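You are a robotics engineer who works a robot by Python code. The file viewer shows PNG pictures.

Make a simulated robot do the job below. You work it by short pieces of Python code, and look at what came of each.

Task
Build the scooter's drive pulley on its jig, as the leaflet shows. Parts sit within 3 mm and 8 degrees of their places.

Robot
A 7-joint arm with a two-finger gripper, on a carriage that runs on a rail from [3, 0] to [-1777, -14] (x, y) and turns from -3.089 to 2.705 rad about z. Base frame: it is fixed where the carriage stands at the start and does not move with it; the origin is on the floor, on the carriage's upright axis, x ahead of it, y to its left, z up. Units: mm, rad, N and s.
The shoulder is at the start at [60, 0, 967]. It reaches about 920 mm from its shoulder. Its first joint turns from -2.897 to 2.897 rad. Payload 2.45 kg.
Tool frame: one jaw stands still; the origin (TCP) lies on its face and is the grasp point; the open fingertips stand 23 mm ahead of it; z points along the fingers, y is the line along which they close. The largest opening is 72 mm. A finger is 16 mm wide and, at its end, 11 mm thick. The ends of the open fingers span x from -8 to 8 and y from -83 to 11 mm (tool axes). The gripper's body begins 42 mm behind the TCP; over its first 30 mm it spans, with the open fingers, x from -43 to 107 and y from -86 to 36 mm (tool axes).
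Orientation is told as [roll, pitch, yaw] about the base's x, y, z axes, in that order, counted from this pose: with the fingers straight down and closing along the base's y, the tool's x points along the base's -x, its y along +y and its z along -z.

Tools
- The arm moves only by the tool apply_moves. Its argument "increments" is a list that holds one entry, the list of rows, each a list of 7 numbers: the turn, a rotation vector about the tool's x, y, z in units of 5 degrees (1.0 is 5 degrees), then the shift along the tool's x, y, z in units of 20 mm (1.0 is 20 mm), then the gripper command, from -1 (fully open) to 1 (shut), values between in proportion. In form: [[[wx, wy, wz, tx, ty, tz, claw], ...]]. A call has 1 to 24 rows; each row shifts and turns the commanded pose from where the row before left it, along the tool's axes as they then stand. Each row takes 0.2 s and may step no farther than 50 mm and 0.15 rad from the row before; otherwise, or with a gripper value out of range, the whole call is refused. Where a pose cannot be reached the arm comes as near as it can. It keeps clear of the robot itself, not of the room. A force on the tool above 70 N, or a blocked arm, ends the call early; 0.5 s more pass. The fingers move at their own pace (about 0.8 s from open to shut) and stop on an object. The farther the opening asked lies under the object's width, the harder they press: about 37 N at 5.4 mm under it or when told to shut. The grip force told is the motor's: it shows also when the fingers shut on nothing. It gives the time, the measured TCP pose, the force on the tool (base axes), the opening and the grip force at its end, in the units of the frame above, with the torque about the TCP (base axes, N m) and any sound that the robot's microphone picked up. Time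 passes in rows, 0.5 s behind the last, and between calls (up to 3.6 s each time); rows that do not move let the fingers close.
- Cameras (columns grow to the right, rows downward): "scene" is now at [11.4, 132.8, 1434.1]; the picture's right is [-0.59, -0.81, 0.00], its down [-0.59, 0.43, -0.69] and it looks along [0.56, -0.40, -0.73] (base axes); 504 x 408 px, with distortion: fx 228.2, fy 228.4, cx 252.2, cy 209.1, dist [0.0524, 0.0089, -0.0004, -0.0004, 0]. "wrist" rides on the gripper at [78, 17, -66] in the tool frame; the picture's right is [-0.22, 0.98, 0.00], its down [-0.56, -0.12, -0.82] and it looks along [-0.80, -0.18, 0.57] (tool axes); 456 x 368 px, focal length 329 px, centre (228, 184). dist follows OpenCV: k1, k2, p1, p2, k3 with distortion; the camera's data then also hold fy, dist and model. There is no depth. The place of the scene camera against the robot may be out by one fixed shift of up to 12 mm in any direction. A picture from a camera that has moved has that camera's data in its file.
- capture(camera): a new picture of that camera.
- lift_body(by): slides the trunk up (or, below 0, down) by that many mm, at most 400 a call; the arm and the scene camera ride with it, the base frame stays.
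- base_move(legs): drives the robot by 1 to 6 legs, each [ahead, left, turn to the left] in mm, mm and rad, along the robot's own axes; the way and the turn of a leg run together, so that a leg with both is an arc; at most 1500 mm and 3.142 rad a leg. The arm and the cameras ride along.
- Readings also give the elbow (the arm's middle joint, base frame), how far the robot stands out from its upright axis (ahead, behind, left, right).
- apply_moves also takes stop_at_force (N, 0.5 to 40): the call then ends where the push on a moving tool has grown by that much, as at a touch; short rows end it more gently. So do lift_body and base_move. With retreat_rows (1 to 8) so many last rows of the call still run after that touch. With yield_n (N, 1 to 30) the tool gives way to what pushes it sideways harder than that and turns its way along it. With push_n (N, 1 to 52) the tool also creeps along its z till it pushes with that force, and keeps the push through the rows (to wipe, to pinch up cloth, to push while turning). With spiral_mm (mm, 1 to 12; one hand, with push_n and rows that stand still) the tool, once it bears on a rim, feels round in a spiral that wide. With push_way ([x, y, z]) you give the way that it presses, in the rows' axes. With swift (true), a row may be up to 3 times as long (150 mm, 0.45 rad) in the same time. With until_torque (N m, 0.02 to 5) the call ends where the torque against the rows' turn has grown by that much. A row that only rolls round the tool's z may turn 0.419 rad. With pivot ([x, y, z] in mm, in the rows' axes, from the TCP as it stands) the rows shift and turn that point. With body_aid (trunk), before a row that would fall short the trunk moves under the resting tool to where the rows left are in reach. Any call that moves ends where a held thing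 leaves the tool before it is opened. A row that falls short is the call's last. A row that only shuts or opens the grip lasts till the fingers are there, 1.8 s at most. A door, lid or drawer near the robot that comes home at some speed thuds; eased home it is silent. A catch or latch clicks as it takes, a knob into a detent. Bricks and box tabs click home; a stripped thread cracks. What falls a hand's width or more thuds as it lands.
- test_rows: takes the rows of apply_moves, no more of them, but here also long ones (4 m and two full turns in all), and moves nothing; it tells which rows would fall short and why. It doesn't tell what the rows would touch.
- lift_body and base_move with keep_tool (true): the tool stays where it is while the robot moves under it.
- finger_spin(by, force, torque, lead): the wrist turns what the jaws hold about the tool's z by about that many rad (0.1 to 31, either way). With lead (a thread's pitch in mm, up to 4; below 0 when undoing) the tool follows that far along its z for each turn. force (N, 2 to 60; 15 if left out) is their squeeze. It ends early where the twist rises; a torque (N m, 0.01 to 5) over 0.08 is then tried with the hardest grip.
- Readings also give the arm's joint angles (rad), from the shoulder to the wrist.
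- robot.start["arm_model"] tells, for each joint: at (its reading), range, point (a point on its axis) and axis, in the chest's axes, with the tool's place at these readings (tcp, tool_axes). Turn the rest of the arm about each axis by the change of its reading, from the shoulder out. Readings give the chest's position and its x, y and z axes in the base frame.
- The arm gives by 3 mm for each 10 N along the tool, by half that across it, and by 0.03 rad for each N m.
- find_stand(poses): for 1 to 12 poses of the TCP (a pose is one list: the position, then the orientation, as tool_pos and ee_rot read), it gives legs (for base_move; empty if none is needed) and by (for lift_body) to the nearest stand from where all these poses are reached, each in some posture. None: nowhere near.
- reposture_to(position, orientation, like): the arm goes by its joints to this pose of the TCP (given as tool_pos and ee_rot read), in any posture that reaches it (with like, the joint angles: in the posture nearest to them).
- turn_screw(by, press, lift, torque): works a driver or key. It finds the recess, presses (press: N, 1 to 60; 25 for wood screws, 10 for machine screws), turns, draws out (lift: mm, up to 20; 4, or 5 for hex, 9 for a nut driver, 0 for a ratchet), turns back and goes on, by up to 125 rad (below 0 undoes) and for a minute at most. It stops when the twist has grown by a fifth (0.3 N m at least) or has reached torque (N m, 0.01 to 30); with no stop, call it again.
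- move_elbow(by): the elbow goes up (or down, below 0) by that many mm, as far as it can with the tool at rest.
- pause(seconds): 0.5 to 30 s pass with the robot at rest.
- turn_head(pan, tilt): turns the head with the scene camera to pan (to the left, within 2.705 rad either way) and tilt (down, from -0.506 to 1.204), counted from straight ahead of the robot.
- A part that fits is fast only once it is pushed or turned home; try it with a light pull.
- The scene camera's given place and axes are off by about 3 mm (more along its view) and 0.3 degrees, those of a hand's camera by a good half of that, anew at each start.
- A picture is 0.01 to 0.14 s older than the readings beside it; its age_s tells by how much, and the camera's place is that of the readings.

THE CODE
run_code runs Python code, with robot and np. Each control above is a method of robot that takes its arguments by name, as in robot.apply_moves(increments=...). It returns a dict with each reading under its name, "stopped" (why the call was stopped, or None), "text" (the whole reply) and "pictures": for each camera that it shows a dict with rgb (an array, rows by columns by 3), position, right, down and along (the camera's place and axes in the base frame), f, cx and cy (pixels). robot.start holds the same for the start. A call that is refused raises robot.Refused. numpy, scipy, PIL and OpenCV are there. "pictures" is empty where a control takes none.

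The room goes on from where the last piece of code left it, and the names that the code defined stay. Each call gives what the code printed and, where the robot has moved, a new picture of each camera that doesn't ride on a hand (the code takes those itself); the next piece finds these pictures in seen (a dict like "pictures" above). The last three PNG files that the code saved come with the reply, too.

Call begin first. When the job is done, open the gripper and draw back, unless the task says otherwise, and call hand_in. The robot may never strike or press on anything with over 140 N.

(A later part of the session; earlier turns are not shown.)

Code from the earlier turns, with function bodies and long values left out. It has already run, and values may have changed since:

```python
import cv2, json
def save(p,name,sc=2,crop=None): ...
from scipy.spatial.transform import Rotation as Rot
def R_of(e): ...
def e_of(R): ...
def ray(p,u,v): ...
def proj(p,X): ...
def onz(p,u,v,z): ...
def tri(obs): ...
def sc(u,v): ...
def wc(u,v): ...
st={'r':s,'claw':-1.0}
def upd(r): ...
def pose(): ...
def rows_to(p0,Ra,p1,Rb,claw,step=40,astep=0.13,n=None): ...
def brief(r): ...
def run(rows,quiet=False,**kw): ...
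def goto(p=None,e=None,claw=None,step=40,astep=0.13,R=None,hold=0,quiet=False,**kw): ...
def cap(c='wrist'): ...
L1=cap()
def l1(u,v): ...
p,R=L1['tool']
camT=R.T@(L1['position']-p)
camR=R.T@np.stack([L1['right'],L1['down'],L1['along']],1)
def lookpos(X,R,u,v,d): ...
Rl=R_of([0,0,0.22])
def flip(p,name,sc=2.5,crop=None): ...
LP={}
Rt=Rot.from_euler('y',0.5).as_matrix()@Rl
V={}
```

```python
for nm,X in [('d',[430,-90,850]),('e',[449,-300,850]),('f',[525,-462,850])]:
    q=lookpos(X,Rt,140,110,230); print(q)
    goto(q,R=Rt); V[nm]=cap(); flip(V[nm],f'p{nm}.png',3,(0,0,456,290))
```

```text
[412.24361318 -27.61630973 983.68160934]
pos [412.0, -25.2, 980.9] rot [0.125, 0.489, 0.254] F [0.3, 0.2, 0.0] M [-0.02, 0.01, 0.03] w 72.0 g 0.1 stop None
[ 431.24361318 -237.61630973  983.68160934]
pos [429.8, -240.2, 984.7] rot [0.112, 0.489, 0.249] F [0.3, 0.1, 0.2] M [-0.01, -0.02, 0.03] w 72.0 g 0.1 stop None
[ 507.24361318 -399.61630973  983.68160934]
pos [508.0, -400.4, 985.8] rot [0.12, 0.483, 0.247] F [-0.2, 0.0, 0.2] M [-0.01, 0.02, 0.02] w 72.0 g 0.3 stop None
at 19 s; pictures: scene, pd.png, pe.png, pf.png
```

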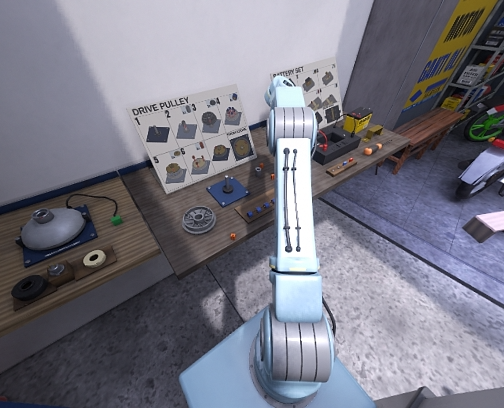

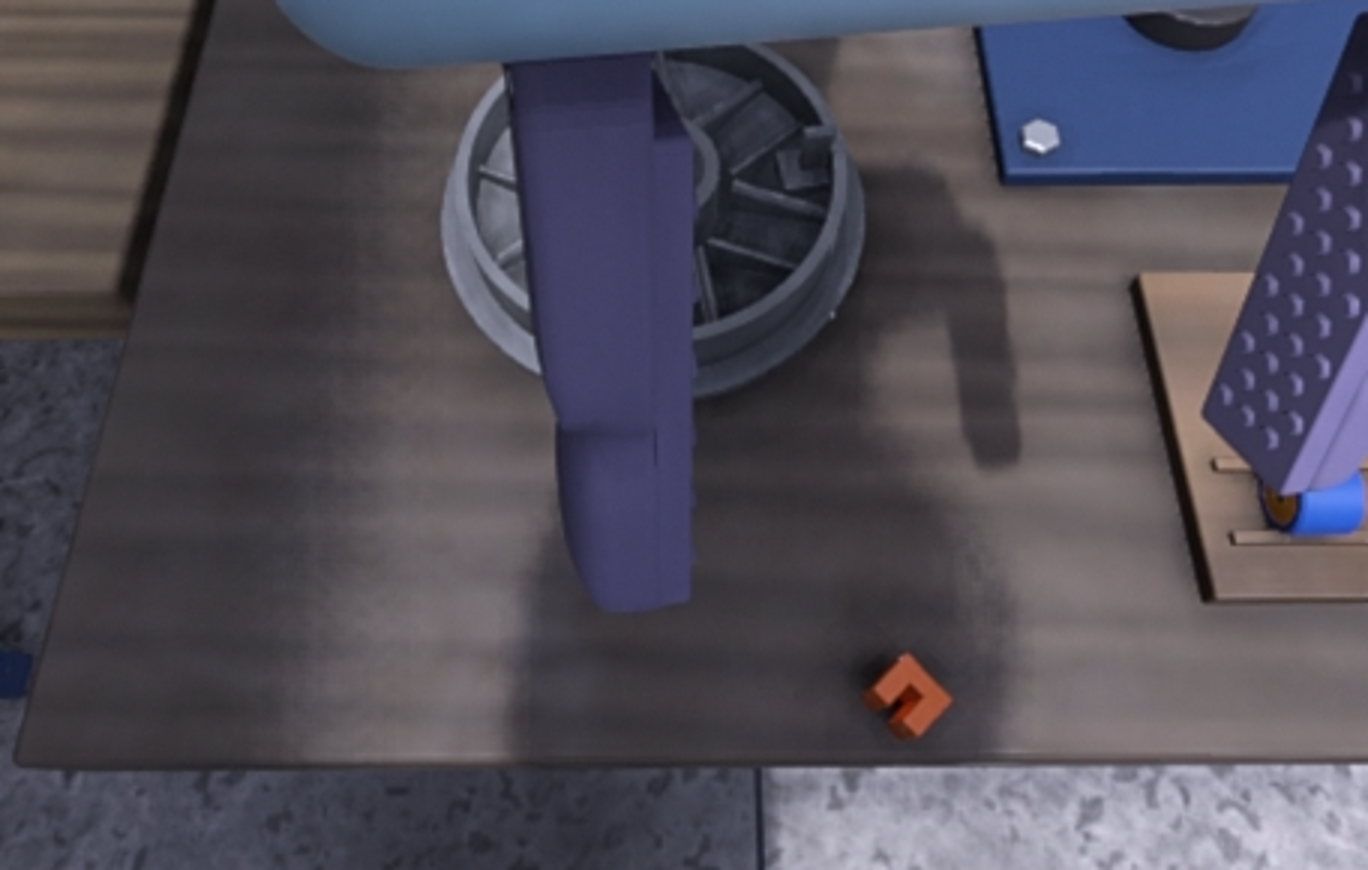

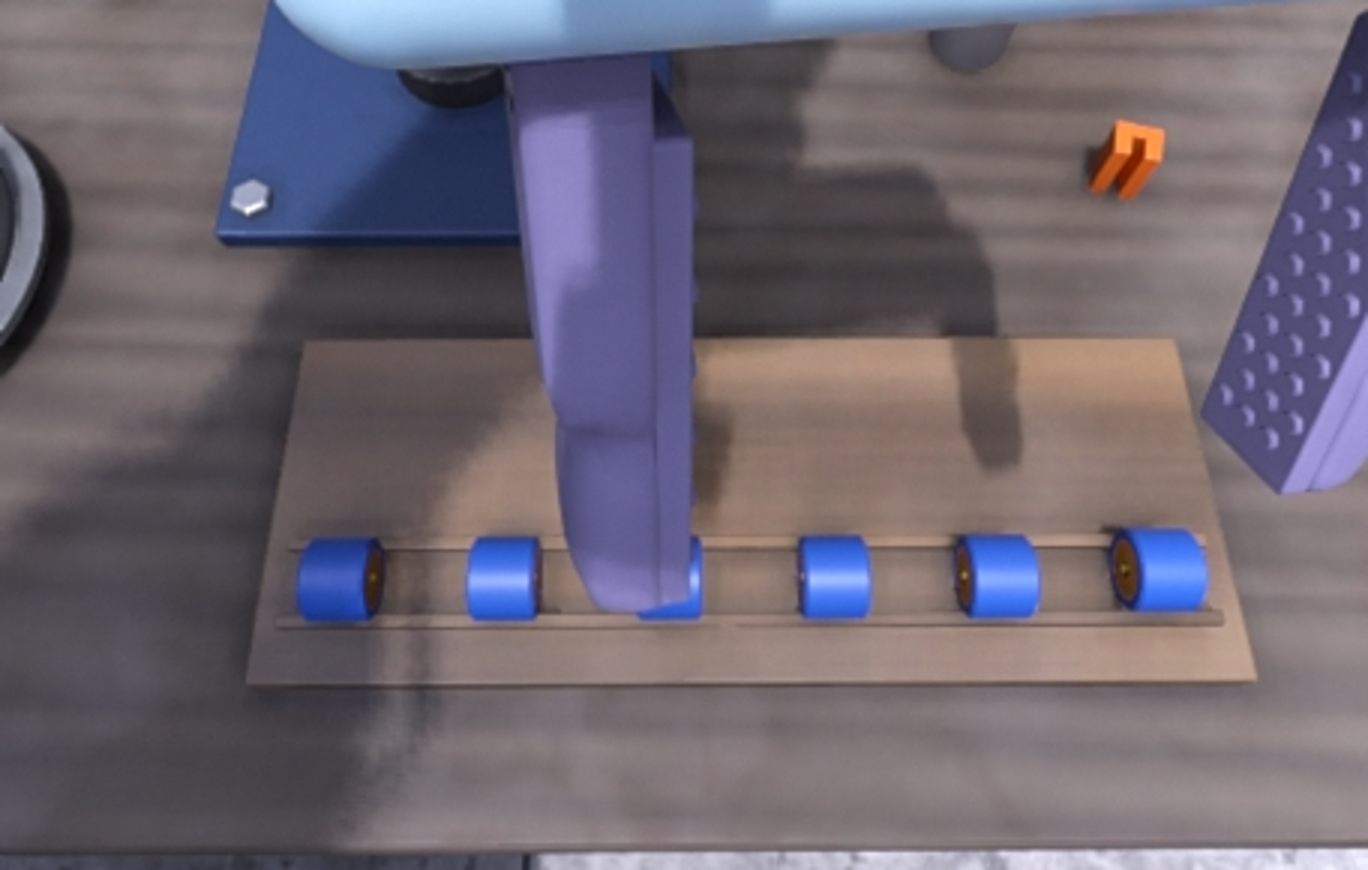

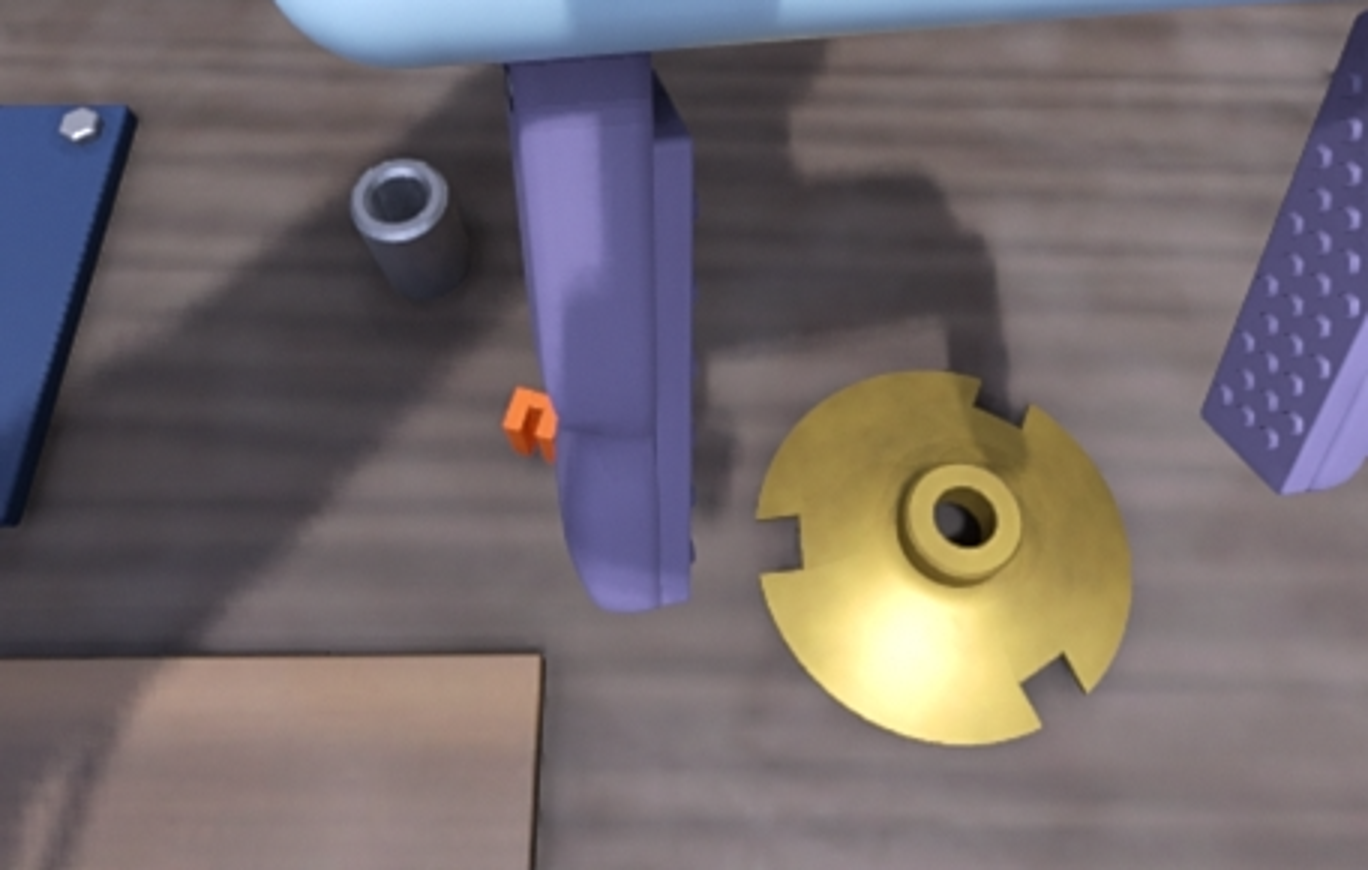

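```python
for nm,P in list(V.items())+list(LP.items()):
    p,R=P['tool']; cT=R.T@(P['position']-p); cR=R.T@np.stack([P['right'],P['down'],P['along']],1)
    print(nm,cT.round(2),Rot.from_matrix(cR@camR.T).as_rotvec().round(4),P['age_s'])
r=upd(robot.pause(seconds=1)); brief(r); print(r['joint angles'])
r=robot.capture(camera='wrist'); print(r['text'], r['taken'])
r=upd(robot.pause(seconds=1)); brief(r); print(r['joint angles'])
```

```text
a [ 78.75  15.84 -64.81] [ 0.0043  0.0028 -0.0023] 0.032
b [ 78.54  16.56 -64.4 ] [ 0.0029  0.0045 -0.001 ] 0.036
c [ 80.54  16.01 -64.72] [-0.0012  0.0042  0.0016] 0.041
d [ 79.4   15.53 -64.95] [-0.001   0.0007  0.001 ] 0.045
e [ 79.37  15.3  -64.75] [-0.0032  0.0024  0.0021] 0.05
f [ 79.36  17.92 -64.31] [ 0.0003  0.0033 -0.0011] 0.054
4 [ 78.84  16.46 -65.45] [ 0.0001 -0.0009  0.0009] 0.032
3 [ 78.71  14.77 -64.8 ] [ 0.0019 -0.     -0.0018] 0.046
2 [ 78.8   16.74 -66.2 ] [-0.0013  0.0022  0.0022] 0.042
5 [ 78.01  17.74 -64.94] [0.0008 0.0036 0.0012] 0.053
7 [ 79.46  17.49 -65.45] [0.0024 0.0012 0.0001] 0.025
pos [508.2, -400.2, 985.7] rot [0.12, 0.483, 0.247] F [0.5, 0.8, -0.4] M [0.0, 0.01, -0.04] w 72.0 g 0.2 stop None
[0.635, 0.908, -0.017, 0.908, -1.023, 2.143, -1.599]
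taken 
pos [508.2, -400.2, 985.7] rot [0.12, 0.483, 0.247] F [0.8, -0.3, -0.1] M [0.03, -0.04, -0.02] w 72.0 g 0.0 stop None
[0.635, 0.908, -0.017, 0.908, -1.023, 2.143, -1.599]
at 21 s; pictures: scene
```

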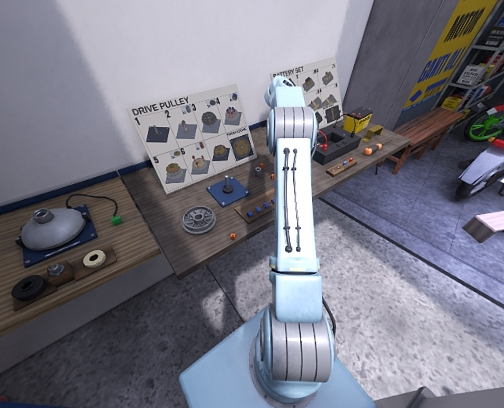

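```python
def Rv(az,tilt):  # az: heading of camera's view, tilt: extra pitch downwards
    return Rot.from_euler('z',az).as_matrix()@Rot.from_euler('y',tilt).as_matrix()@Rl
J=np.array([592,-175,865.])
CAL=[]
goto([500,-300,1030],R=Rv(0,0.3),quiet=True)
for az,tilt,u,v,d in [(0,0.1,140,80,250),(0,0.6,140,110,240),(0.7,0.4,140,100,240),(1.4,0.3,140,90,250),(1.4,0.3,360,100,250),(0.7,0.5,360,110,240),(0,0.5,360,110,240),(-0.7,0.4,140,100,240),(-1.4,0.3,140,90,250),(-1.4,0.3,360,100,250),(-0.7,0.1,360,80,250)]:
    R=Rv(az,tilt); q=lookpos(J,R,u,v,d)
    t=robot.test_rows(increments=[rows_to(*pose(),q,R,-1,step=400,astep=1)])
    print(q.round(),t['text'][:150])
```

```text
[ 526. -107. 1015.] every row is in reach
[ 586. -110. 1010.] every row is in reach
[ 528. -143. 1010.] every row is in reach
[ 518. -204. 1020.] every row is in reach
[ 682. -238. 1016.] every row is in reach
[ 638. -261. 1009.] every row is in reach
[ 572. -270. 1009.] every row is in reach
[ 612. -107. 1010.] every row is in reach
[ 652. -123. 1020.] every row is in reach
[ 486. -146. 1016.] every row is in reach
[ 478. -209. 1015.] every row is in reach
at 22 s; pictures: scene
```

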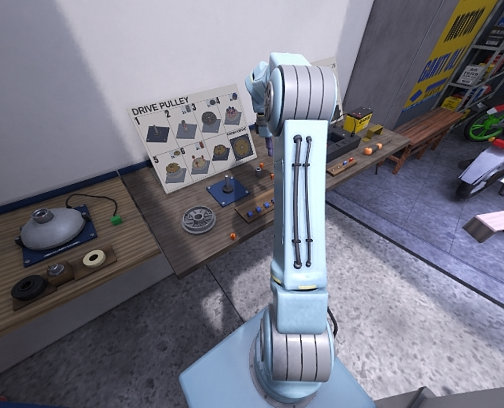

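```python
def capn(c='wrist'):
    r=upd(robot.pause(seconds=0.5)); P=cap(c); P['q']=r['joint angles']; return P
for az,tilt,u,v,d in [(0,0.1,140,80,250),(0,0.6,140,110,240),(0.7,0.4,140,100,240),(1.4,0.3,140,90,250),(0.7,0.5,360,110,240),(0,0.5,360,110,240),(-0.7,0.4,140,100,240),(-1.4,0.3,140,90,250),(-1.4,0.3,360,100,250),(-0.7,0.1,360,80,250)]:
    R=Rv(az,tilt); q=lookpos(J,R,u,v,d)
    r=goto(q,R=R,quiet=True); CAL.append(capn()); print(q.round(1),pose()[0],Rot.from_matrix(pose()[1]@R.T).as_rotvec().round(3))
def mont(ims,name,cols=3,sc=1):
    h,w=ims[0].shape[:2]; rows=(len(ims)+cols-1)//cols
    M=np.zeros((rows*h,cols*w,3),np.uint8)
    for i,im in enumerate(ims): M[i//cols*h:i//cols*h+im.shape[0],i%cols*w:i%cols*w+im.shape[1]]=im
    save(M,name,sc)
mont([c['rgb'][:270] for c in CAL],'a.png',3,1)
```

```text
[ 526.2 -107.3 1014.9] [ 524.6 -111.2 1013.8] [-0.001  0.    -0.004]
[ 586.2 -110.  1009.9] [ 586.1 -107.9 1009.2] [ 0.004 -0.003  0.003]
[ 528.5 -143.5 1009.8] [ 529.6 -141.5 1011.1] [-0.     0.    -0.002]
[ 518.4 -203.6 1020.4] [ 519.9 -204.7 1020.9] [-0.     0.001 -0.002]
[ 638.1 -260.8 1008.5] [ 636.2 -260.9 1007.6] [0.002 0.002 0.001]
[ 571.9 -270.3 1008.5] [ 573.1 -269.9 1008. ] [-0.006 -0.003 -0.001]
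[ 612.3 -107.  1009.8] [ 612.9 -105.7 1010.4] [0.006 0.    0.002]
[ 651.8 -123.4 1020.4] [ 652.1 -125.4 1021.3] [ 0.004  0.003 -0.001]
[ 486.2 -146.  1015.6] [ 483.9 -144.7 1014.7] [-0.005 -0.002 -0.002]
[ 477.8 -208.7 1014.9] [ 480.6 -209.9 1014.3] [-0.    -0.003 -0.   ]
at 42 s; pictures: scene, a.png
```

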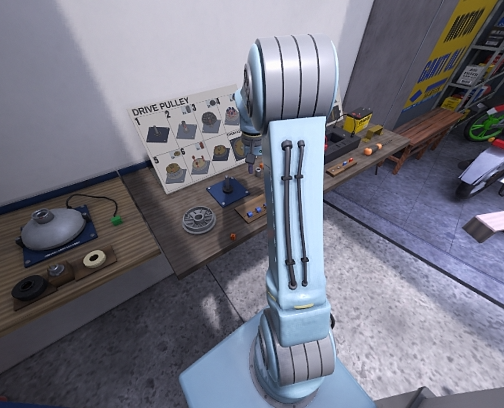

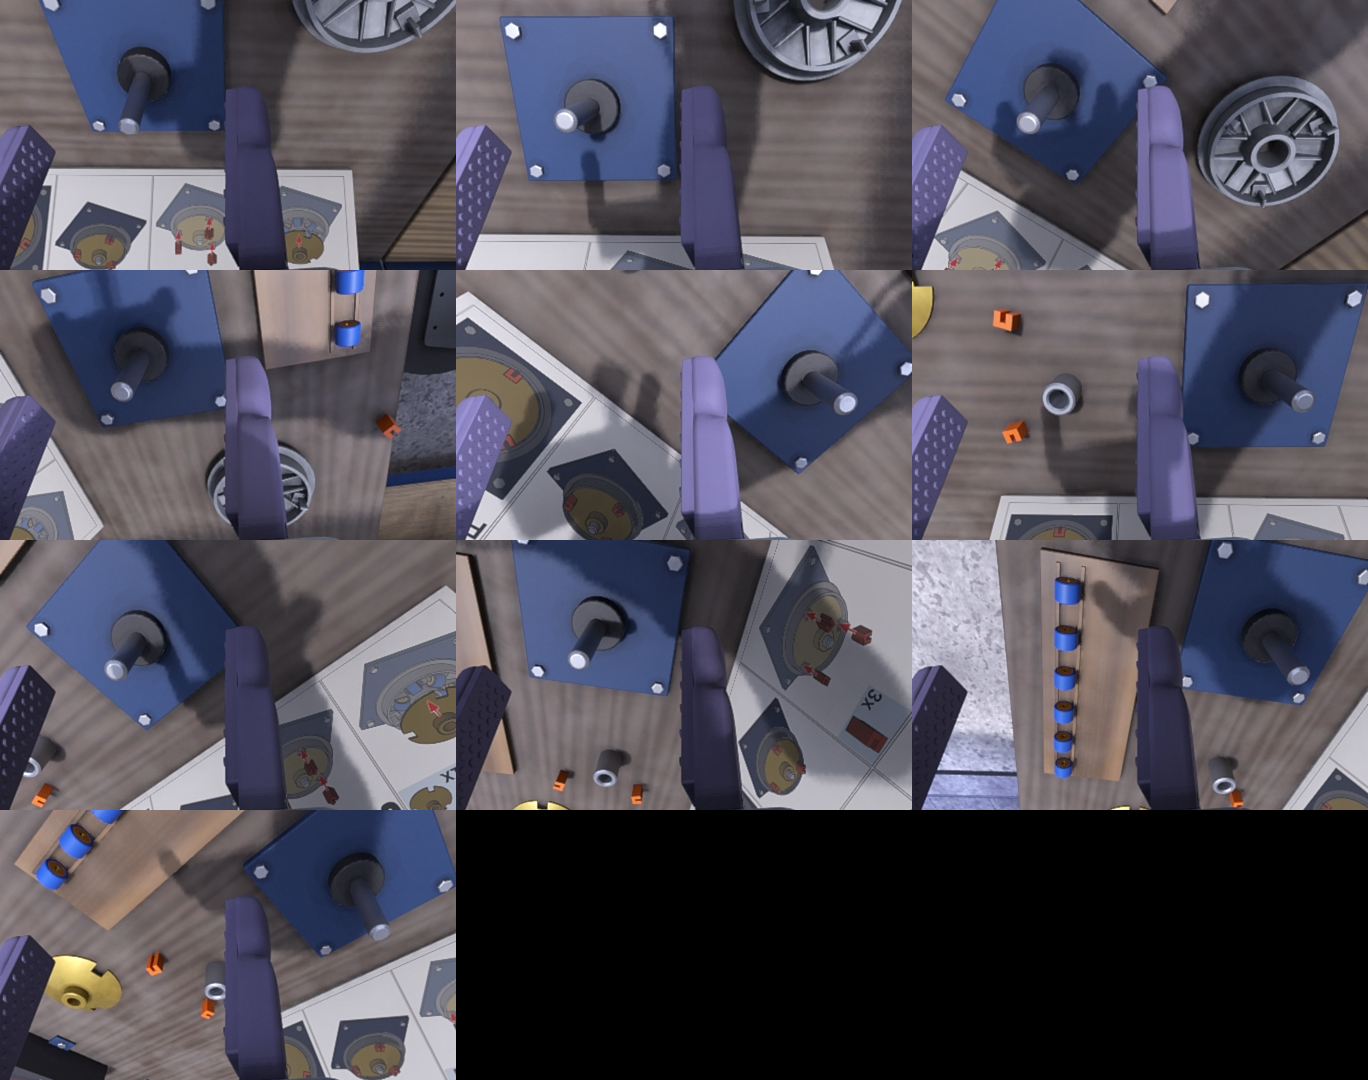

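```python
from scipy import ndimage as ndi
from scipy.optimize import least_squares
def blob(P,uv,rad=12):
    im=P['rgb'].astype(float); g=im[...,0]
    u,v=uv
    if not(rad<u<456-rad and rad<v<262): return None
    u0,v0=int(u-rad),int(v-rad); w=g[v0:v0+2*rad+1,u0:u0+2*rad+1]
    w=cv2.resize(w,None,fx=4,fy=4,interpolation=cv2.INTER_CUBIC)
    hi=np.percentile(w,97); lo=np.percentile(w,30)
    m=w>lo+0.68*(hi-lo)
    lab,n=ndi.label(m)
    best=None
    for i in range(1,n+1):
        mm=ndi.binary_fill_holes(lab==i)
        if mm.sum()<300: continue
        if mm[0].any() or mm[-1].any() or mm[:,0].any() or mm[:,-1].any(): continue
        cy,cx=ndi.center_of_mass(mm); c=np.array([u0+(cx+.5)/4-.5,v0+(cy+.5)/4-.5])
        if best is None or np.linalg.norm(c-uv)<np.linalg.norm(best-uv): best=c
    return best
top,_=tri([(CAL[1],566-456,120),(CAL[3],121,391-270),(CAL[7],578-456,660-540)]);print(top,_)
F0=np.array([[643,-228,852],[539,-228,852],[643,-124,852],[539,-124,852],top],float)
views=CAL+[V[k] for k in 'abcdef']
obs=[];ims=[]
for i,P in enumerate(views):
    im=P['rgb'].copy()
    for j,X in enumerate(F0):
        uv=proj(P,X)[0]; c=blob(P,uv,14 if j<4 else 18)
        if c is not None and not(215<c[0]<295 and c[1]>80):
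            obs.append((i,j,c)); cv2.circle(im,(int(round(c[0])),int(round(c[1]))),1,(255,0,0),-1)
    ims.append(im[:270])
mont(ims,'a.png',4,0.8)
def camof(P,x,mode='cam'):
    if mode=='cam':
        Rc=np.stack([P['right'],P['down'],P['along']],1); pc=np.array(P['position'])
    else:
        p,R=P['tool']; Rc=R@camR; pc=p+R@camT
    R2=Rc@Rot.from_rotvec(x[3:6]).as_matrix()
    return dict(position=pc+Rc@x[:3],right=R2[:,0],down=R2[:,1],along=R2[:,2],f=P['f'],cx=P['cx']-.5,cy=P['cy']-.5,rgb=P['rgb'])
def res(x,mode):
    F=x[6:].reshape(-1,3)
    return np.concatenate([proj(camof(views[i],x,mode),F[j])[0]-c for i,j,c in obs])
for mode in('tool','cam'):
    o=least_squares(res,np.r_[np.zeros(6),F0.ravel()],args=(mode,),loss='soft_l1',f_scale=0.5,x_scale='jac')
    print(mode,o.x[:6].round(4),o.x[6:].reshape(-1,3).round(2),np.median(abs(o.fun)),o.fun.std())
for (i,j,c),e in zip(obs,o.fun.reshape(-1,2)): print(i,j,e.round(2),end=' | ')
```

```text
[ 590.8 -177.   916.3] [0.2, 1.0, 0.9]
tool [ 1.891e-01 -9.324e-01  5.353e-01 -3.800e-03  2.000e-03 -1.000e-04] [[ 644.66 -227.51  853.49]
 [ 541.03 -227.83  853.85]
 [ 644.01 -123.44  853.44]
 [ 540.2  -124.12  852.72]
 [ 590.94 -176.13  917.95]] 0.4468124510976317 0.8772318397075368
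cam [-1.5108e+00 -6.4500e-02  2.7199e+00  1.5000e-03  3.9000e-03 -1.0000e-04] [[ 642.85 -228.04  852.35]
 [ 539.55 -229.33  851.72]
 [ 641.76 -124.73  852.7 ]
 [ 538.02 -125.65  851.81]
 [ 590.02 -176.92  917.55]] 0.3852206495187289 0.9782294421699385
0 0 [ 0.48 -0.16] | 0 2 [ 0.23 -0.27] | 0 4 [ 0.41 -0.26] | 1 0 [ 0.17 -0.44] | 1 1 [-0.13 -0.04] | 1 2 [-0.09 -0.84] | 1 3 [-0.27 -1.41] | 1 4 [-0.02 -1.31] | 2 0 [-0.41 -0.18] | 2 2 [ 0.12 -0.29] | 2 4 [-0.09 -0.12] | 3 0 [-0.62 -0.34] | 3 2 [-0.27  0.1 ] | 3 4 [-0.36  0.15] | 4 2 [-1.11 -2.3 ] | 4 4 [-1.22 -3.33] | 5 1 [-0.49  1.24] | 5 2 [0.49 1.15] | 5 3 [-0.29  0.17] | 5 4 [2.17 5.24] | 6 0 [-0.08 -0.29] | 6 1 [-0.28 -0.23] | 6 4 [ 2.07 -0.48] | 7 0 [-0.08  0.12] | 7 1 [0.12 0.41] | 7 2 [-0.78  0.26] | 7 4 [-0.82  0.42] | 8 0 [-0.05  0.7 ] | 8 4 [-0.37  1.69] | 9 0 [ 0.06 -0.27] | 9 1 [-0.44 -0.4 ] | 10 0 [ 1.54 -0.9 ] | 10 1 [ 0.76 -0.42] | 11 0 [0.61 0.68] | 11 1 [0.42 0.94] | 11 2 [0.35 0.29] | 11 3 [ 0.41 -0.33] | 11 4 [0.22 0.46] | 12 2 [0.26 1.22] | 12 3 [0.91 0.67] | 13 3 [-1.09  0.13] | 14 3 [0.15 0.08] | 15 0 [-0.18  0.61] |
at 42 s; pictures: a.png
```

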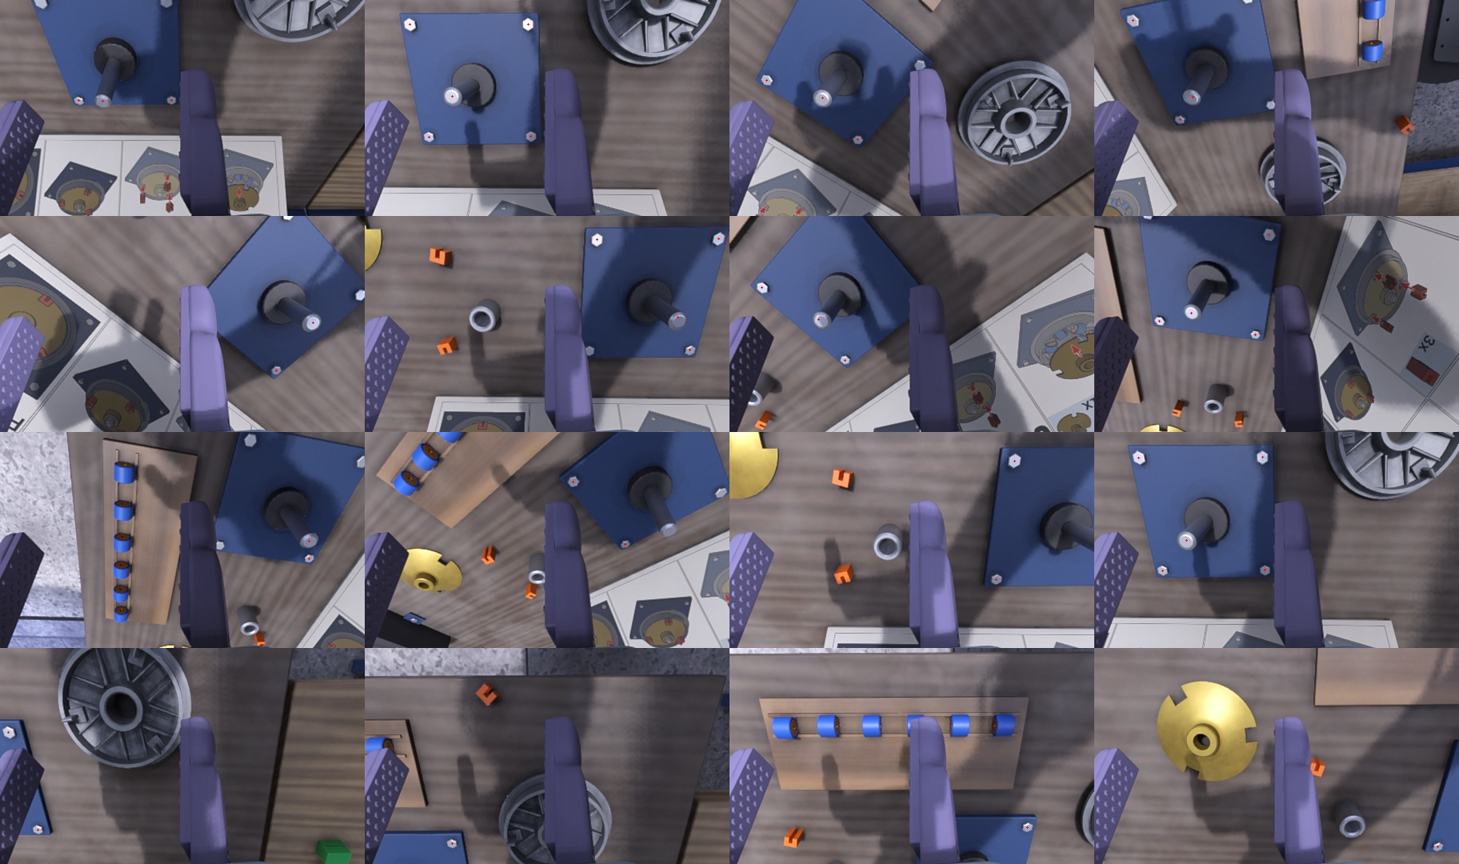

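```python
goto([560,-150,1010],R=Rv(0,-0.1),quiet=True)
G={}
for c in [-1,-0.2,0.3,0.6,0.8,1]:
    r=run([[0,0,0,0,0,0,c]]*3); G[c]=cap(); G[c]['w']=r['gripper_width']
st['claw']=1
mont([G[c]['rgb'][60:300,:300] for c in G],'a.png',3,1.6)
```

```text
pos [556.7, -149.9, 1011.6] rot [-0.02, -0.093, 0.221] F [0.1, -0.2, 0.0] M [0.02, -0.01, 0.03] w 72.0 g 0.1 stop None
pos [556.7, -149.9, 1011.6] rot [-0.02, -0.093, 0.221] F [-0.5, 0.1, 0.3] M [0.01, 0.0, 0.0] w 42.8 g 0.1 stop None
pos [556.7, -149.9, 1011.6] rot [-0.02, -0.093, 0.221] F [0.1, 0.1, 0.5] M [0.01, 0.03, -0.03] w 24.8 g 0.2 stop None
pos [556.7, -149.9, 1011.6] rot [-0.02, -0.093, 0.221] F [-1.1, -1.0, 0.6] M [0.0, 0.01, 0.01] w 13.9 g 0.0 stop None
pos [556.7, -149.9, 1011.6] rot [-0.02, -0.093, 0.221] F [-0.7, 0.2, -0.3] M [-0.01, 0.0, 0.0] w 8.2 g 0.1 stop None
pos [556.7, -149.9, 1011.6] rot [-0.02, -0.093, 0.221] F [0.1, -0.3, -1.2] M [-0.01, 0.0, 0.01] w 0.1 g 29.0 stop None
at 50 s; pictures: scene, a.png
```

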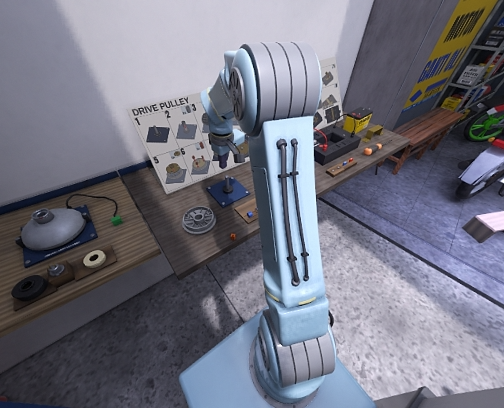

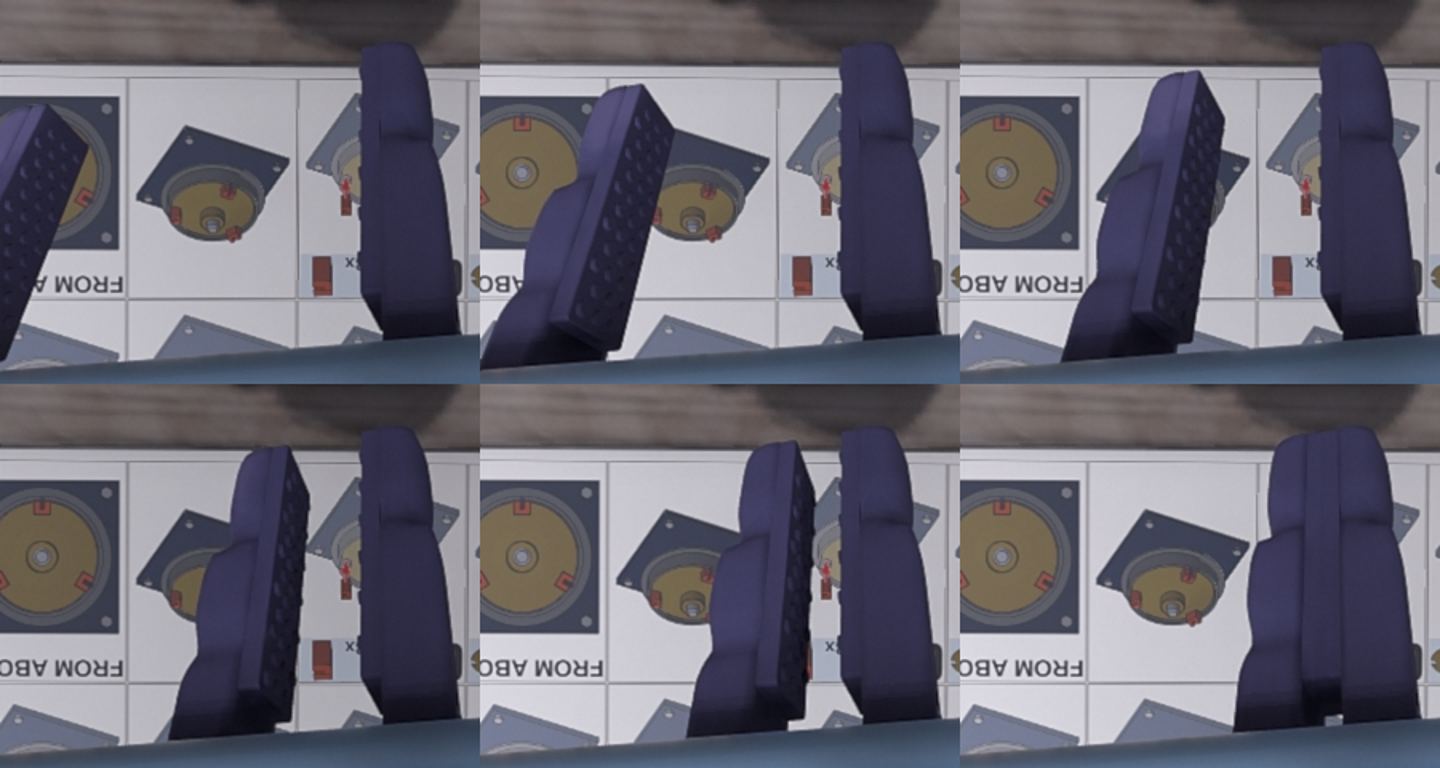

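```python
ot=least_squares(res,np.r_[np.zeros(6),F0.ravel()],args=('tool',),loss='soft_l1',f_scale=0.5,x_scale='jac')
xT=ot.x[:6]
cT=camT+camR@xT[:3]; cR=camR@Rot.from_rotvec(xT[3:]).as_matrix()
print(cT,cR)
def mkcam(P,p,R):
    Rc=R@cR
    return dict(position=p+R@cT,right=Rc[:,0],down=Rc[:,1],along=Rc[:,2],f=329.3,cx=227.5,cy=183.5,rgb=P['rgb'])
def toolcam(P): return mkcam(P,np.zeros(3),np.eye(3))
def draw(C,lines,crop=None,sc=3,fl=False,col=(0,255,0),gain=1):
    crop=crop or (0,0,456,368)
    im=C['rgb'][crop[1]:crop[3],crop[0]:crop[2]]
    if gain!=1: im=(255*(im/255.)**(1/gain)).astype(np.uint8)
    im=np.ascontiguousarray(cv2.resize(np.ascontiguousarray(im),None,fx=sc,fy=sc,interpolation=cv2.INTER_CUBIC))
    for L in lines:
        cc=col
        if isinstance(L,tuple): L,cc=L
        uv=(proj(C,np.array(L,float))-np.array(crop[:2])+.5)*sc-.5
        if len(uv)==1: cv2.circle(im,tuple(int(round(a)) for a in uv[0]),2,cc,-1)
        else: cv2.polylines(im,[np.round(uv*16).astype(np.int32)],False,cc,1,cv2.LINE_AA,4)
    return im[::-1,::-1] if fl else im
def pad(y): return [[8,y,-25],[8,y,23],[-8,y,23],[-8,y,-25],[8,y,-25]]
ims=[draw(toolcam(G[c]),[pad(0),pad(-G[c]['w']),[[8,11,23],[8,0,23]]],(0,60,300,300),2.4,gain=1.6) for c in (-1,-0.2,0.3,1)]
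mont(ims,'a.png',2)
```

```text
[ 77.75714703  16.38290334 -64.22877249] [[-0.21543959 -0.55590411 -0.80289145]
 [ 0.97651962 -0.12373863 -0.17631456]
 [-0.00133491 -0.82202481  0.56950626]]
at 50 s; pictures: a.png
```

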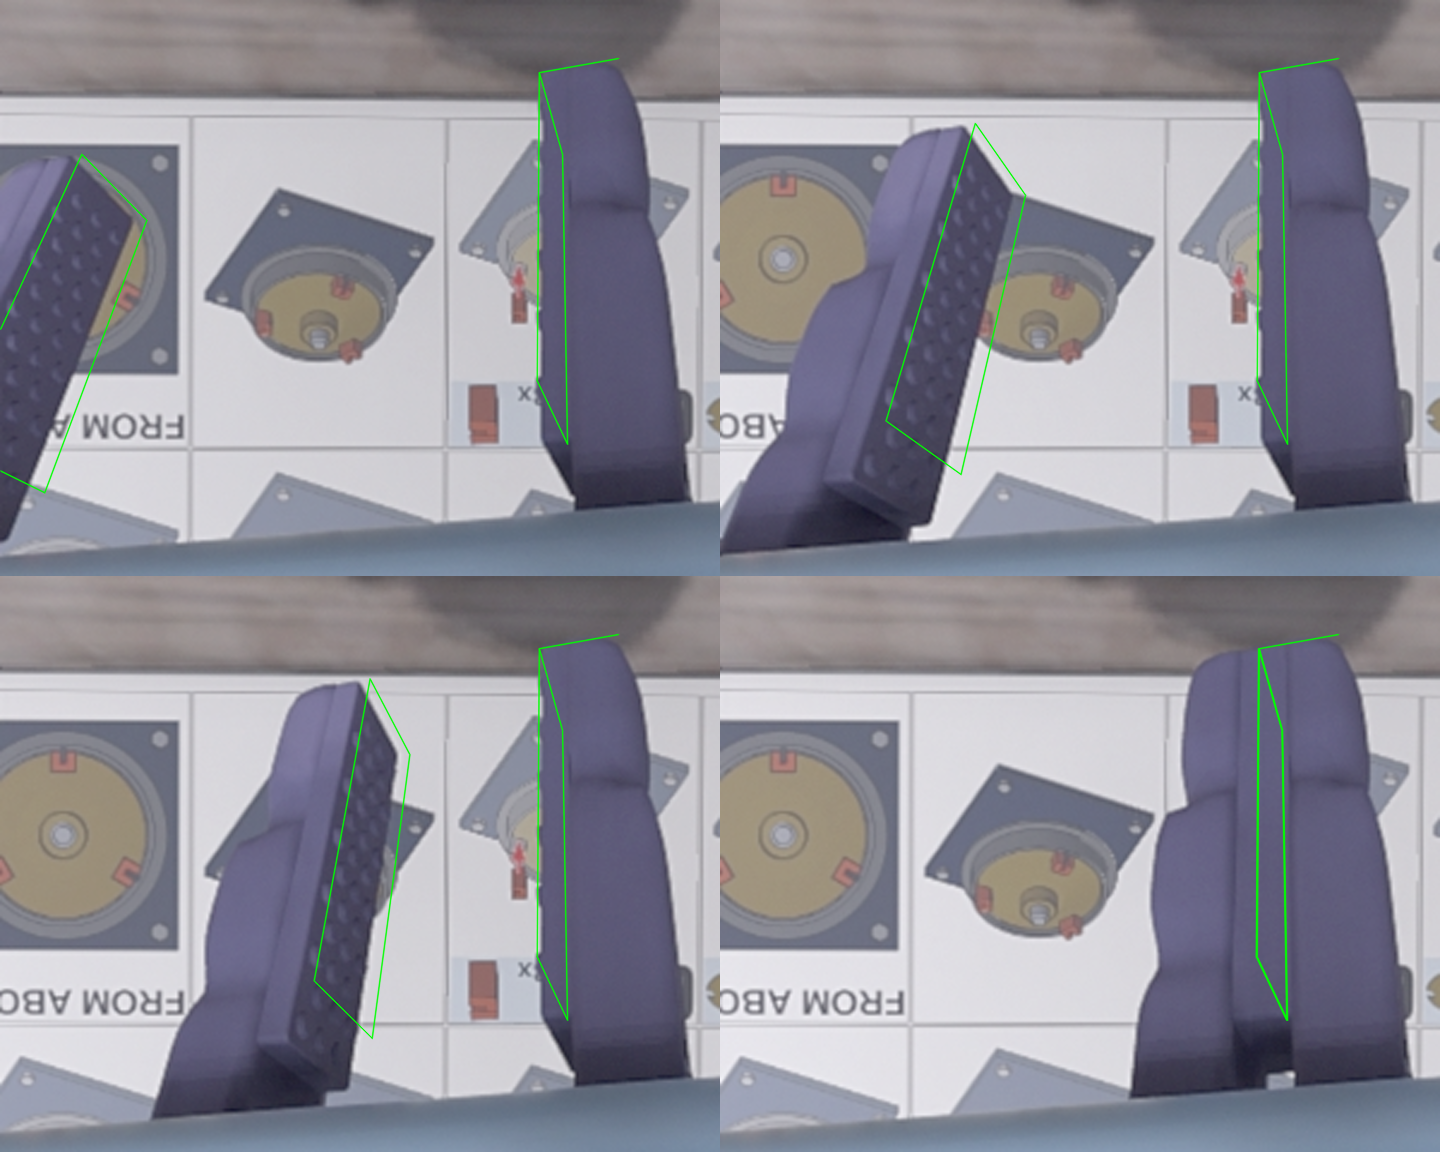

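```python
goto([560,-115,1010],R=Rv(0,0.5),claw=-1,quiet=True)
P=capn(); p0,Ra=pose(); cmd=p0.copy(); T=[(cmd.copy(),P)]
for d in [(1,0,0),(1,0,0),(0,1,0),(0,1,0),(0,0,-1),(-2,-2,1),(10,0,0),(-10,0,0),(0,10,0),(0,-10,0),(0,0,20),(0,0,-20)]:
    d=np.array(d,float); run(rows_to(cmd,Ra,cmd+d,Ra,-1),quiet=True); cmd=cmd+d
    P=capn(); T.append((cmd.copy(),P))
    p,R=P['tool']
    print(d,(p-cmd).round(1),Rot.from_matrix(R@Ra.T).as_rotvec().round(4),(P['position']-T[0][1]['position']-(cmd-p0)).round(1),P['q'])
save(P,'a.png',2)
```

```text
[1. 0. 0.] [-0.3  1.2 -0.4] [0. 0. 0.] [-0.6  2.  -1.4] [0.216, 0.679, 0.049, 1.292, -0.801, 2.04, -1.058]
[1. 0. 0.] [ 0.1 -0.2  0.2] [-0.0007  0.0029 -0.002 ] [-0.1  1.4 -0.5] [0.216, 0.682, 0.049, 1.286, -0.803, 2.046, -1.059]
[0. 1. 0.] [ 0.1 -1.3  0.3] [-0.0007  0.0029 -0.002 ] [-0.1  0.4 -0.5] [0.216, 0.682, 0.049, 1.286, -0.803, 2.046, -1.059]
[0. 1. 0.] [ 0.1 -0.3 -0.1] [-0.0007  0.0029 -0.002 ] [-0.8  0.4  0.5] [0.215, 0.681, 0.049, 1.288, -0.801, 2.044, -1.056]
[ 0.  0. -1.] [ 0.2 -0.3 -0.1] [ 0.0021  0.0026 -0.0024] [-0.6  0.7 -1.3] [0.215, 0.684, 0.049, 1.285, -0.801, 2.044, -1.058]
[-2. -2.  1.] [0.4 0.9 1.1] [ 0.0021  0.0026 -0.0024] [1.4 1.6 0.6] [0.216, 0.679, 0.049, 1.292, -0.801, 2.04, -1.058]
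[10.  0.  0.] [ 0.  -0.6 -0.6] [ 0.0021  0.0026 -0.0024] [0.1 0.9 0.3] [0.213, 0.707, 0.045, 1.243, -0.819, 2.075, -1.079]
[-10.   0.   0.] [-0.2  0.4 -0.8] [ 0.0021  0.0026 -0.0024] [ 0.6  2.3 -0.8] [0.216, 0.677, 0.047, 1.295, -0.799, 2.039, -1.056]
[ 0. 10.  0.] [-0.1  0.   0.5] [ 0.0017  0.0004 -0.0009] [0.  0.5 0.2] [0.204, 0.674, 0.052, 1.304, -0.791, 2.033, -1.038]
[  0. -10.   0.] [ 0.9 -0.3  0.9] [ 0.0017  0.0004 -0.0019] [ 0.4  0.1 -0.7] [0.216, 0.679, 0.047, 1.293, -0.799, 2.04, -1.059]
[ 0.  0. 20.] [ 0.2 -0.2 -1.5] [ 0.0017  0.0004 -0.0019] [-0.2 -0.1 -0.4] [0.215, 0.665, 0.042, 1.26, -0.838, 2.11, -1.107]
[  0.   0. -20.] [ 0.9  0.8 -0.7] [ 0.0015  0.0014 -0.0029] [ 0.5  1.3 -0.8] [0.215, 0.679, 0.045, 1.295, -0.798, 2.037, -1.056]
at 64 s; pictures: scene, a.png
```

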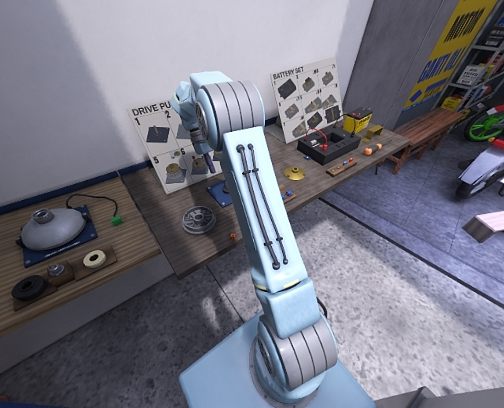

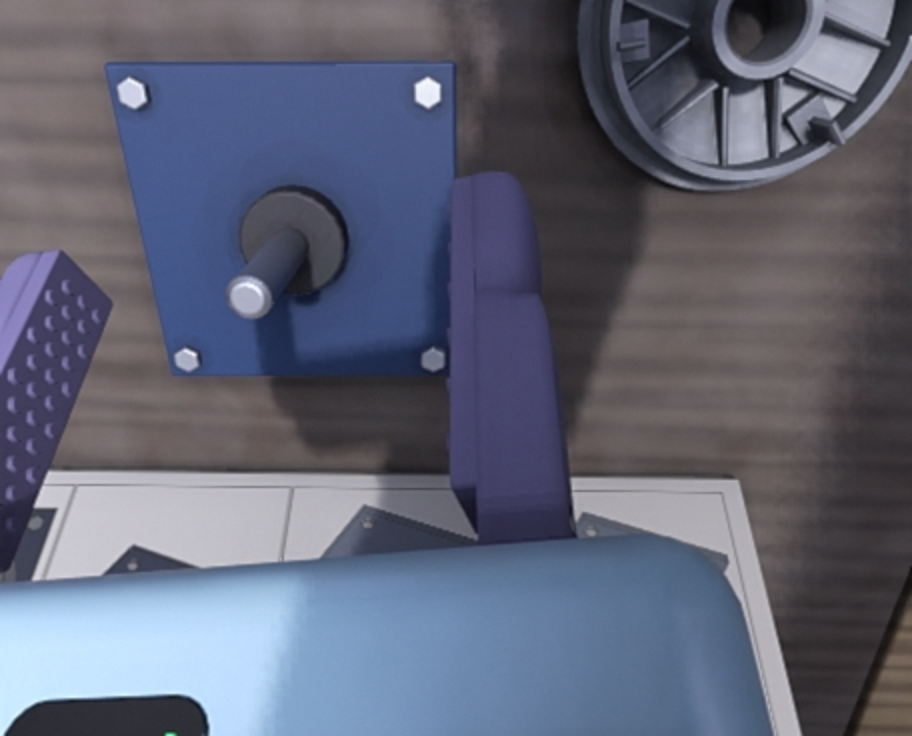

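```python
FT=ot.x[6:].reshape(-1,3)
def fitpose(P,p,R,F=FT,wr=1/0.002):
    C=mkcam(P,p,R); ob=[(j,blob(P,proj(C,X)[0],14 if j<4 else 18)) for j,X in enumerate(F)]
    ob=[(j,c) for j,c in ob if c is not None]
    def f(x):
        C=mkcam(P,p+x[:3],Rot.from_rotvec(x[3:]).as_matrix()@R)
        return np.r_[np.concatenate([proj(C,F[j])[0]-c for j,c in ob])/0.15,x[3:]*wr]
    o=least_squares(f,np.zeros(6),x_scale='jac'); return o.x,len(ob),o.fun[:-3].std()*.15
for c,P in T:
    x,n,e=fitpose(P,c,Ra); print((c-p0).round(),'vision-cmd',x[:3].round(2),x[3:].round(4),n,round(e,2),' read-cmd',(P['tool'][0]-c).round(1))
```

```text
[0. 0. 0.] vision-cmd [-0.57 -0.92  0.03] [ 0.0017 -0.0044 -0.0004] 5 0.27  read-cmd [0. 0. 0.]
[1. 0. 0.] vision-cmd [-1.05  0.01 -0.12] [ 0.0009 -0.005  -0.0005] 5 0.26  read-cmd [-0.3  1.2 -0.4]
[2. 0. 0.] vision-cmd [-0.62  0.18  0.12] [ 0.0019 -0.0045 -0.0004] 5 0.25  read-cmd [ 0.1 -0.2  0.2]
[2. 1. 0.] vision-cmd [-0.58 -0.87  0.12] [ 0.0019 -0.0044 -0.0002] 5 0.26  read-cmd [ 0.1 -1.3  0.3]
[2. 2. 0.] vision-cmd [-0.91 -0.33  0.04] [ 0.0018 -0.0054 -0.0002] 5 0.27  read-cmd [ 0.1 -0.3 -0.1]
[ 2.  2. -1.] vision-cmd [ 0.02 -0.96  0.08] [ 0.0019 -0.0046 -0.0007] 5 0.25  read-cmd [ 0.2 -0.3 -0.1]
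[0. 0. 0.] vision-cmd [-0.07  0.1   0.04] [ 0.0013 -0.0052 -0.0005] 5 0.28  read-cmd [0.4 0.9 1.1]
[10.  0.  0.] vision-cmd [-0.38 -1.17 -0.33] [ 0.0019 -0.0054 -0.0001] 5 0.27  read-cmd [ 0.  -0.6 -0.6]
[0. 0. 0.] vision-cmd [-0.67  0.13 -0.07] [ 0.0016 -0.0054 -0.0002] 5 0.28  read-cmd [-0.2  0.4 -0.8]
[ 0. 10.  0.] vision-cmd [ 0.67 -3.17  2.69] [0.018  0.0038 0.0005] 5 0.54  read-cmd [-0.1  0.   0.5]
[0. 0. 0.] vision-cmd [-0.24 -0.72  0.06] [ 0.002  -0.0044 -0.0006] 5 0.27  read-cmd [ 0.9 -0.3  0.9]
[ 0.  0. 20.] vision-cmd [-0.73 -0.72 -1.11] [ 0.0019 -0.0045 -0.0006] 5 0.25  read-cmd [ 0.2 -0.2 -1.5]
[0. 0. 0.] vision-cmd [-0.09  0.21 -0.64] [ 0.0015 -0.0047 -0.0005] 5 0.29  read-cmd [ 0.9  0.8 -0.7]
at 64 s; pictures: none, as the robot has not moved
```

```python
st['cmd']=(cmd.copy(),Ra.copy()); st['n']=6
def apply_rows(p,R,rows):
    p=p.copy();R=R.copy()
    for w in rows:
        p=p+R@(np.array(w[3:6])*20); R=R@Rot.from_rotvec(np.array(w[:3])*np.radians(5)).as_matrix()
    return p,R
def run(rows,quiet=False,free=True,**kw):
    r=upd(robot.apply_moves(increments=[rows],**kw))
    p,R=apply_rows(*st['cmd'],rows); pm,Rm=pose()
    moved=any(np.abs(np.array(rows)[:,:6]).ravel()>0)
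    dv=Rot.from_matrix(Rm@R.T).as_rotvec()
    if r['stopped'] or kw.get('push_n') or kw.get('yield_n') or (free and np.linalg.norm(pm-p)>6):
        if not r['stopped'] and not quiet: print('resync',(pm-p).round(1))
        if np.linalg.norm(dv)<0.012 and not kw.get('yield_n'): st['cmd']=(pm,R)
        else: st['cmd']=(pm,Rm)
        st['n']=1
    elif free and moved:
        st['n']=min(st['n']+1,6); k=1/st['n']
        st['cmd']=(p+k*(pm-p),Rot.from_rotvec(dv/6).as_matrix()@R)
    else: st['cmd']=(p,R)
    if not quiet or r['stopped']: brief(r)
    for k in r:
        if 'sound' in k or 'hear' in k: print(k,r[k])
    return r
def goto(p=None,R=None,claw=None,step=40,astep=0.13,hold=0,quiet=False,free=True,**kw):
    p0,Ra=st['cmd']
    p1=p0 if p is None else np.array(p,float); Rb=Ra if R is None else R
    if claw is not None: st['claw']=claw
    rows=rows_to(p0,Ra,p1,Rb,st['claw'],step,astep)+[[0,0,0,0,0,0,st['claw']]]*hold
    for i in range(0,len(rows),24):
        r=run(rows[i:i+24],quiet=quiet or i+24<len(rows),free=free,**kw)
        if r['stopped']: break
    return r
def shot():
    P=capn(); pm,Rm=P['tool']; pc,Rc=st['cmd']
    if np.linalg.norm(pm-pc)<3:
        p=(pm+pc)/2; R=Rot.from_rotvec(Rot.from_matrix(Rm@Rc.T).as_rotvec()/2).as_matrix()@Rc
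    else: p,R=pm,Rm
    P['est']=(p,R); P['cmd']=(pc.copy(),Rc.copy()); P['w']=st['r']['gripper_width']; return P
def C_(P): return mkcam(P,*P.get('est',P['tool']))
def lookpos(X,R,u,v,d):
    c=np.array([(u-227.5)/329.3,(v-183.5)/329.3,1])*d
    return np.array(X,float)-R@(cT+cR@c)
PU=[]
for az,tilt,u,v,d in [(0,0.6,135,110,185),(0.9,0.15,140,110,200),(-0.9,0.15,140,110,200),(0,-0.05,140,130,200)]:
    R=Rv(az,tilt); q=lookpos([528,-17,860],R,u,v,d); print(q.round())
    goto([q[0],q[1],1000],R,quiet=True); goto(q,R,quiet=True); PU.append(shot()); print((pose()[0]-st['cmd'][0]).round(1))
    goto([q[0],q[1],1000],R,quiet=True)
mont([np.ascontiguousarray((255*(P['rgb'][:260,:260]/255.)**.75).astype(np.uint8)[::-1,::-1]) for P in PU],'a.png',2,2.8)
```

```text
[530.  35. 950.]
[0.9 0.1 0.9]
[457. -20. 954.]
[-0.8  0.2  0.2]
[541.  52. 954.]
[1.8 0.8 0.1]
[458.  37. 933.]
[0.4 0.3 1.8]
at 81 s; pictures: scene, a.png
```

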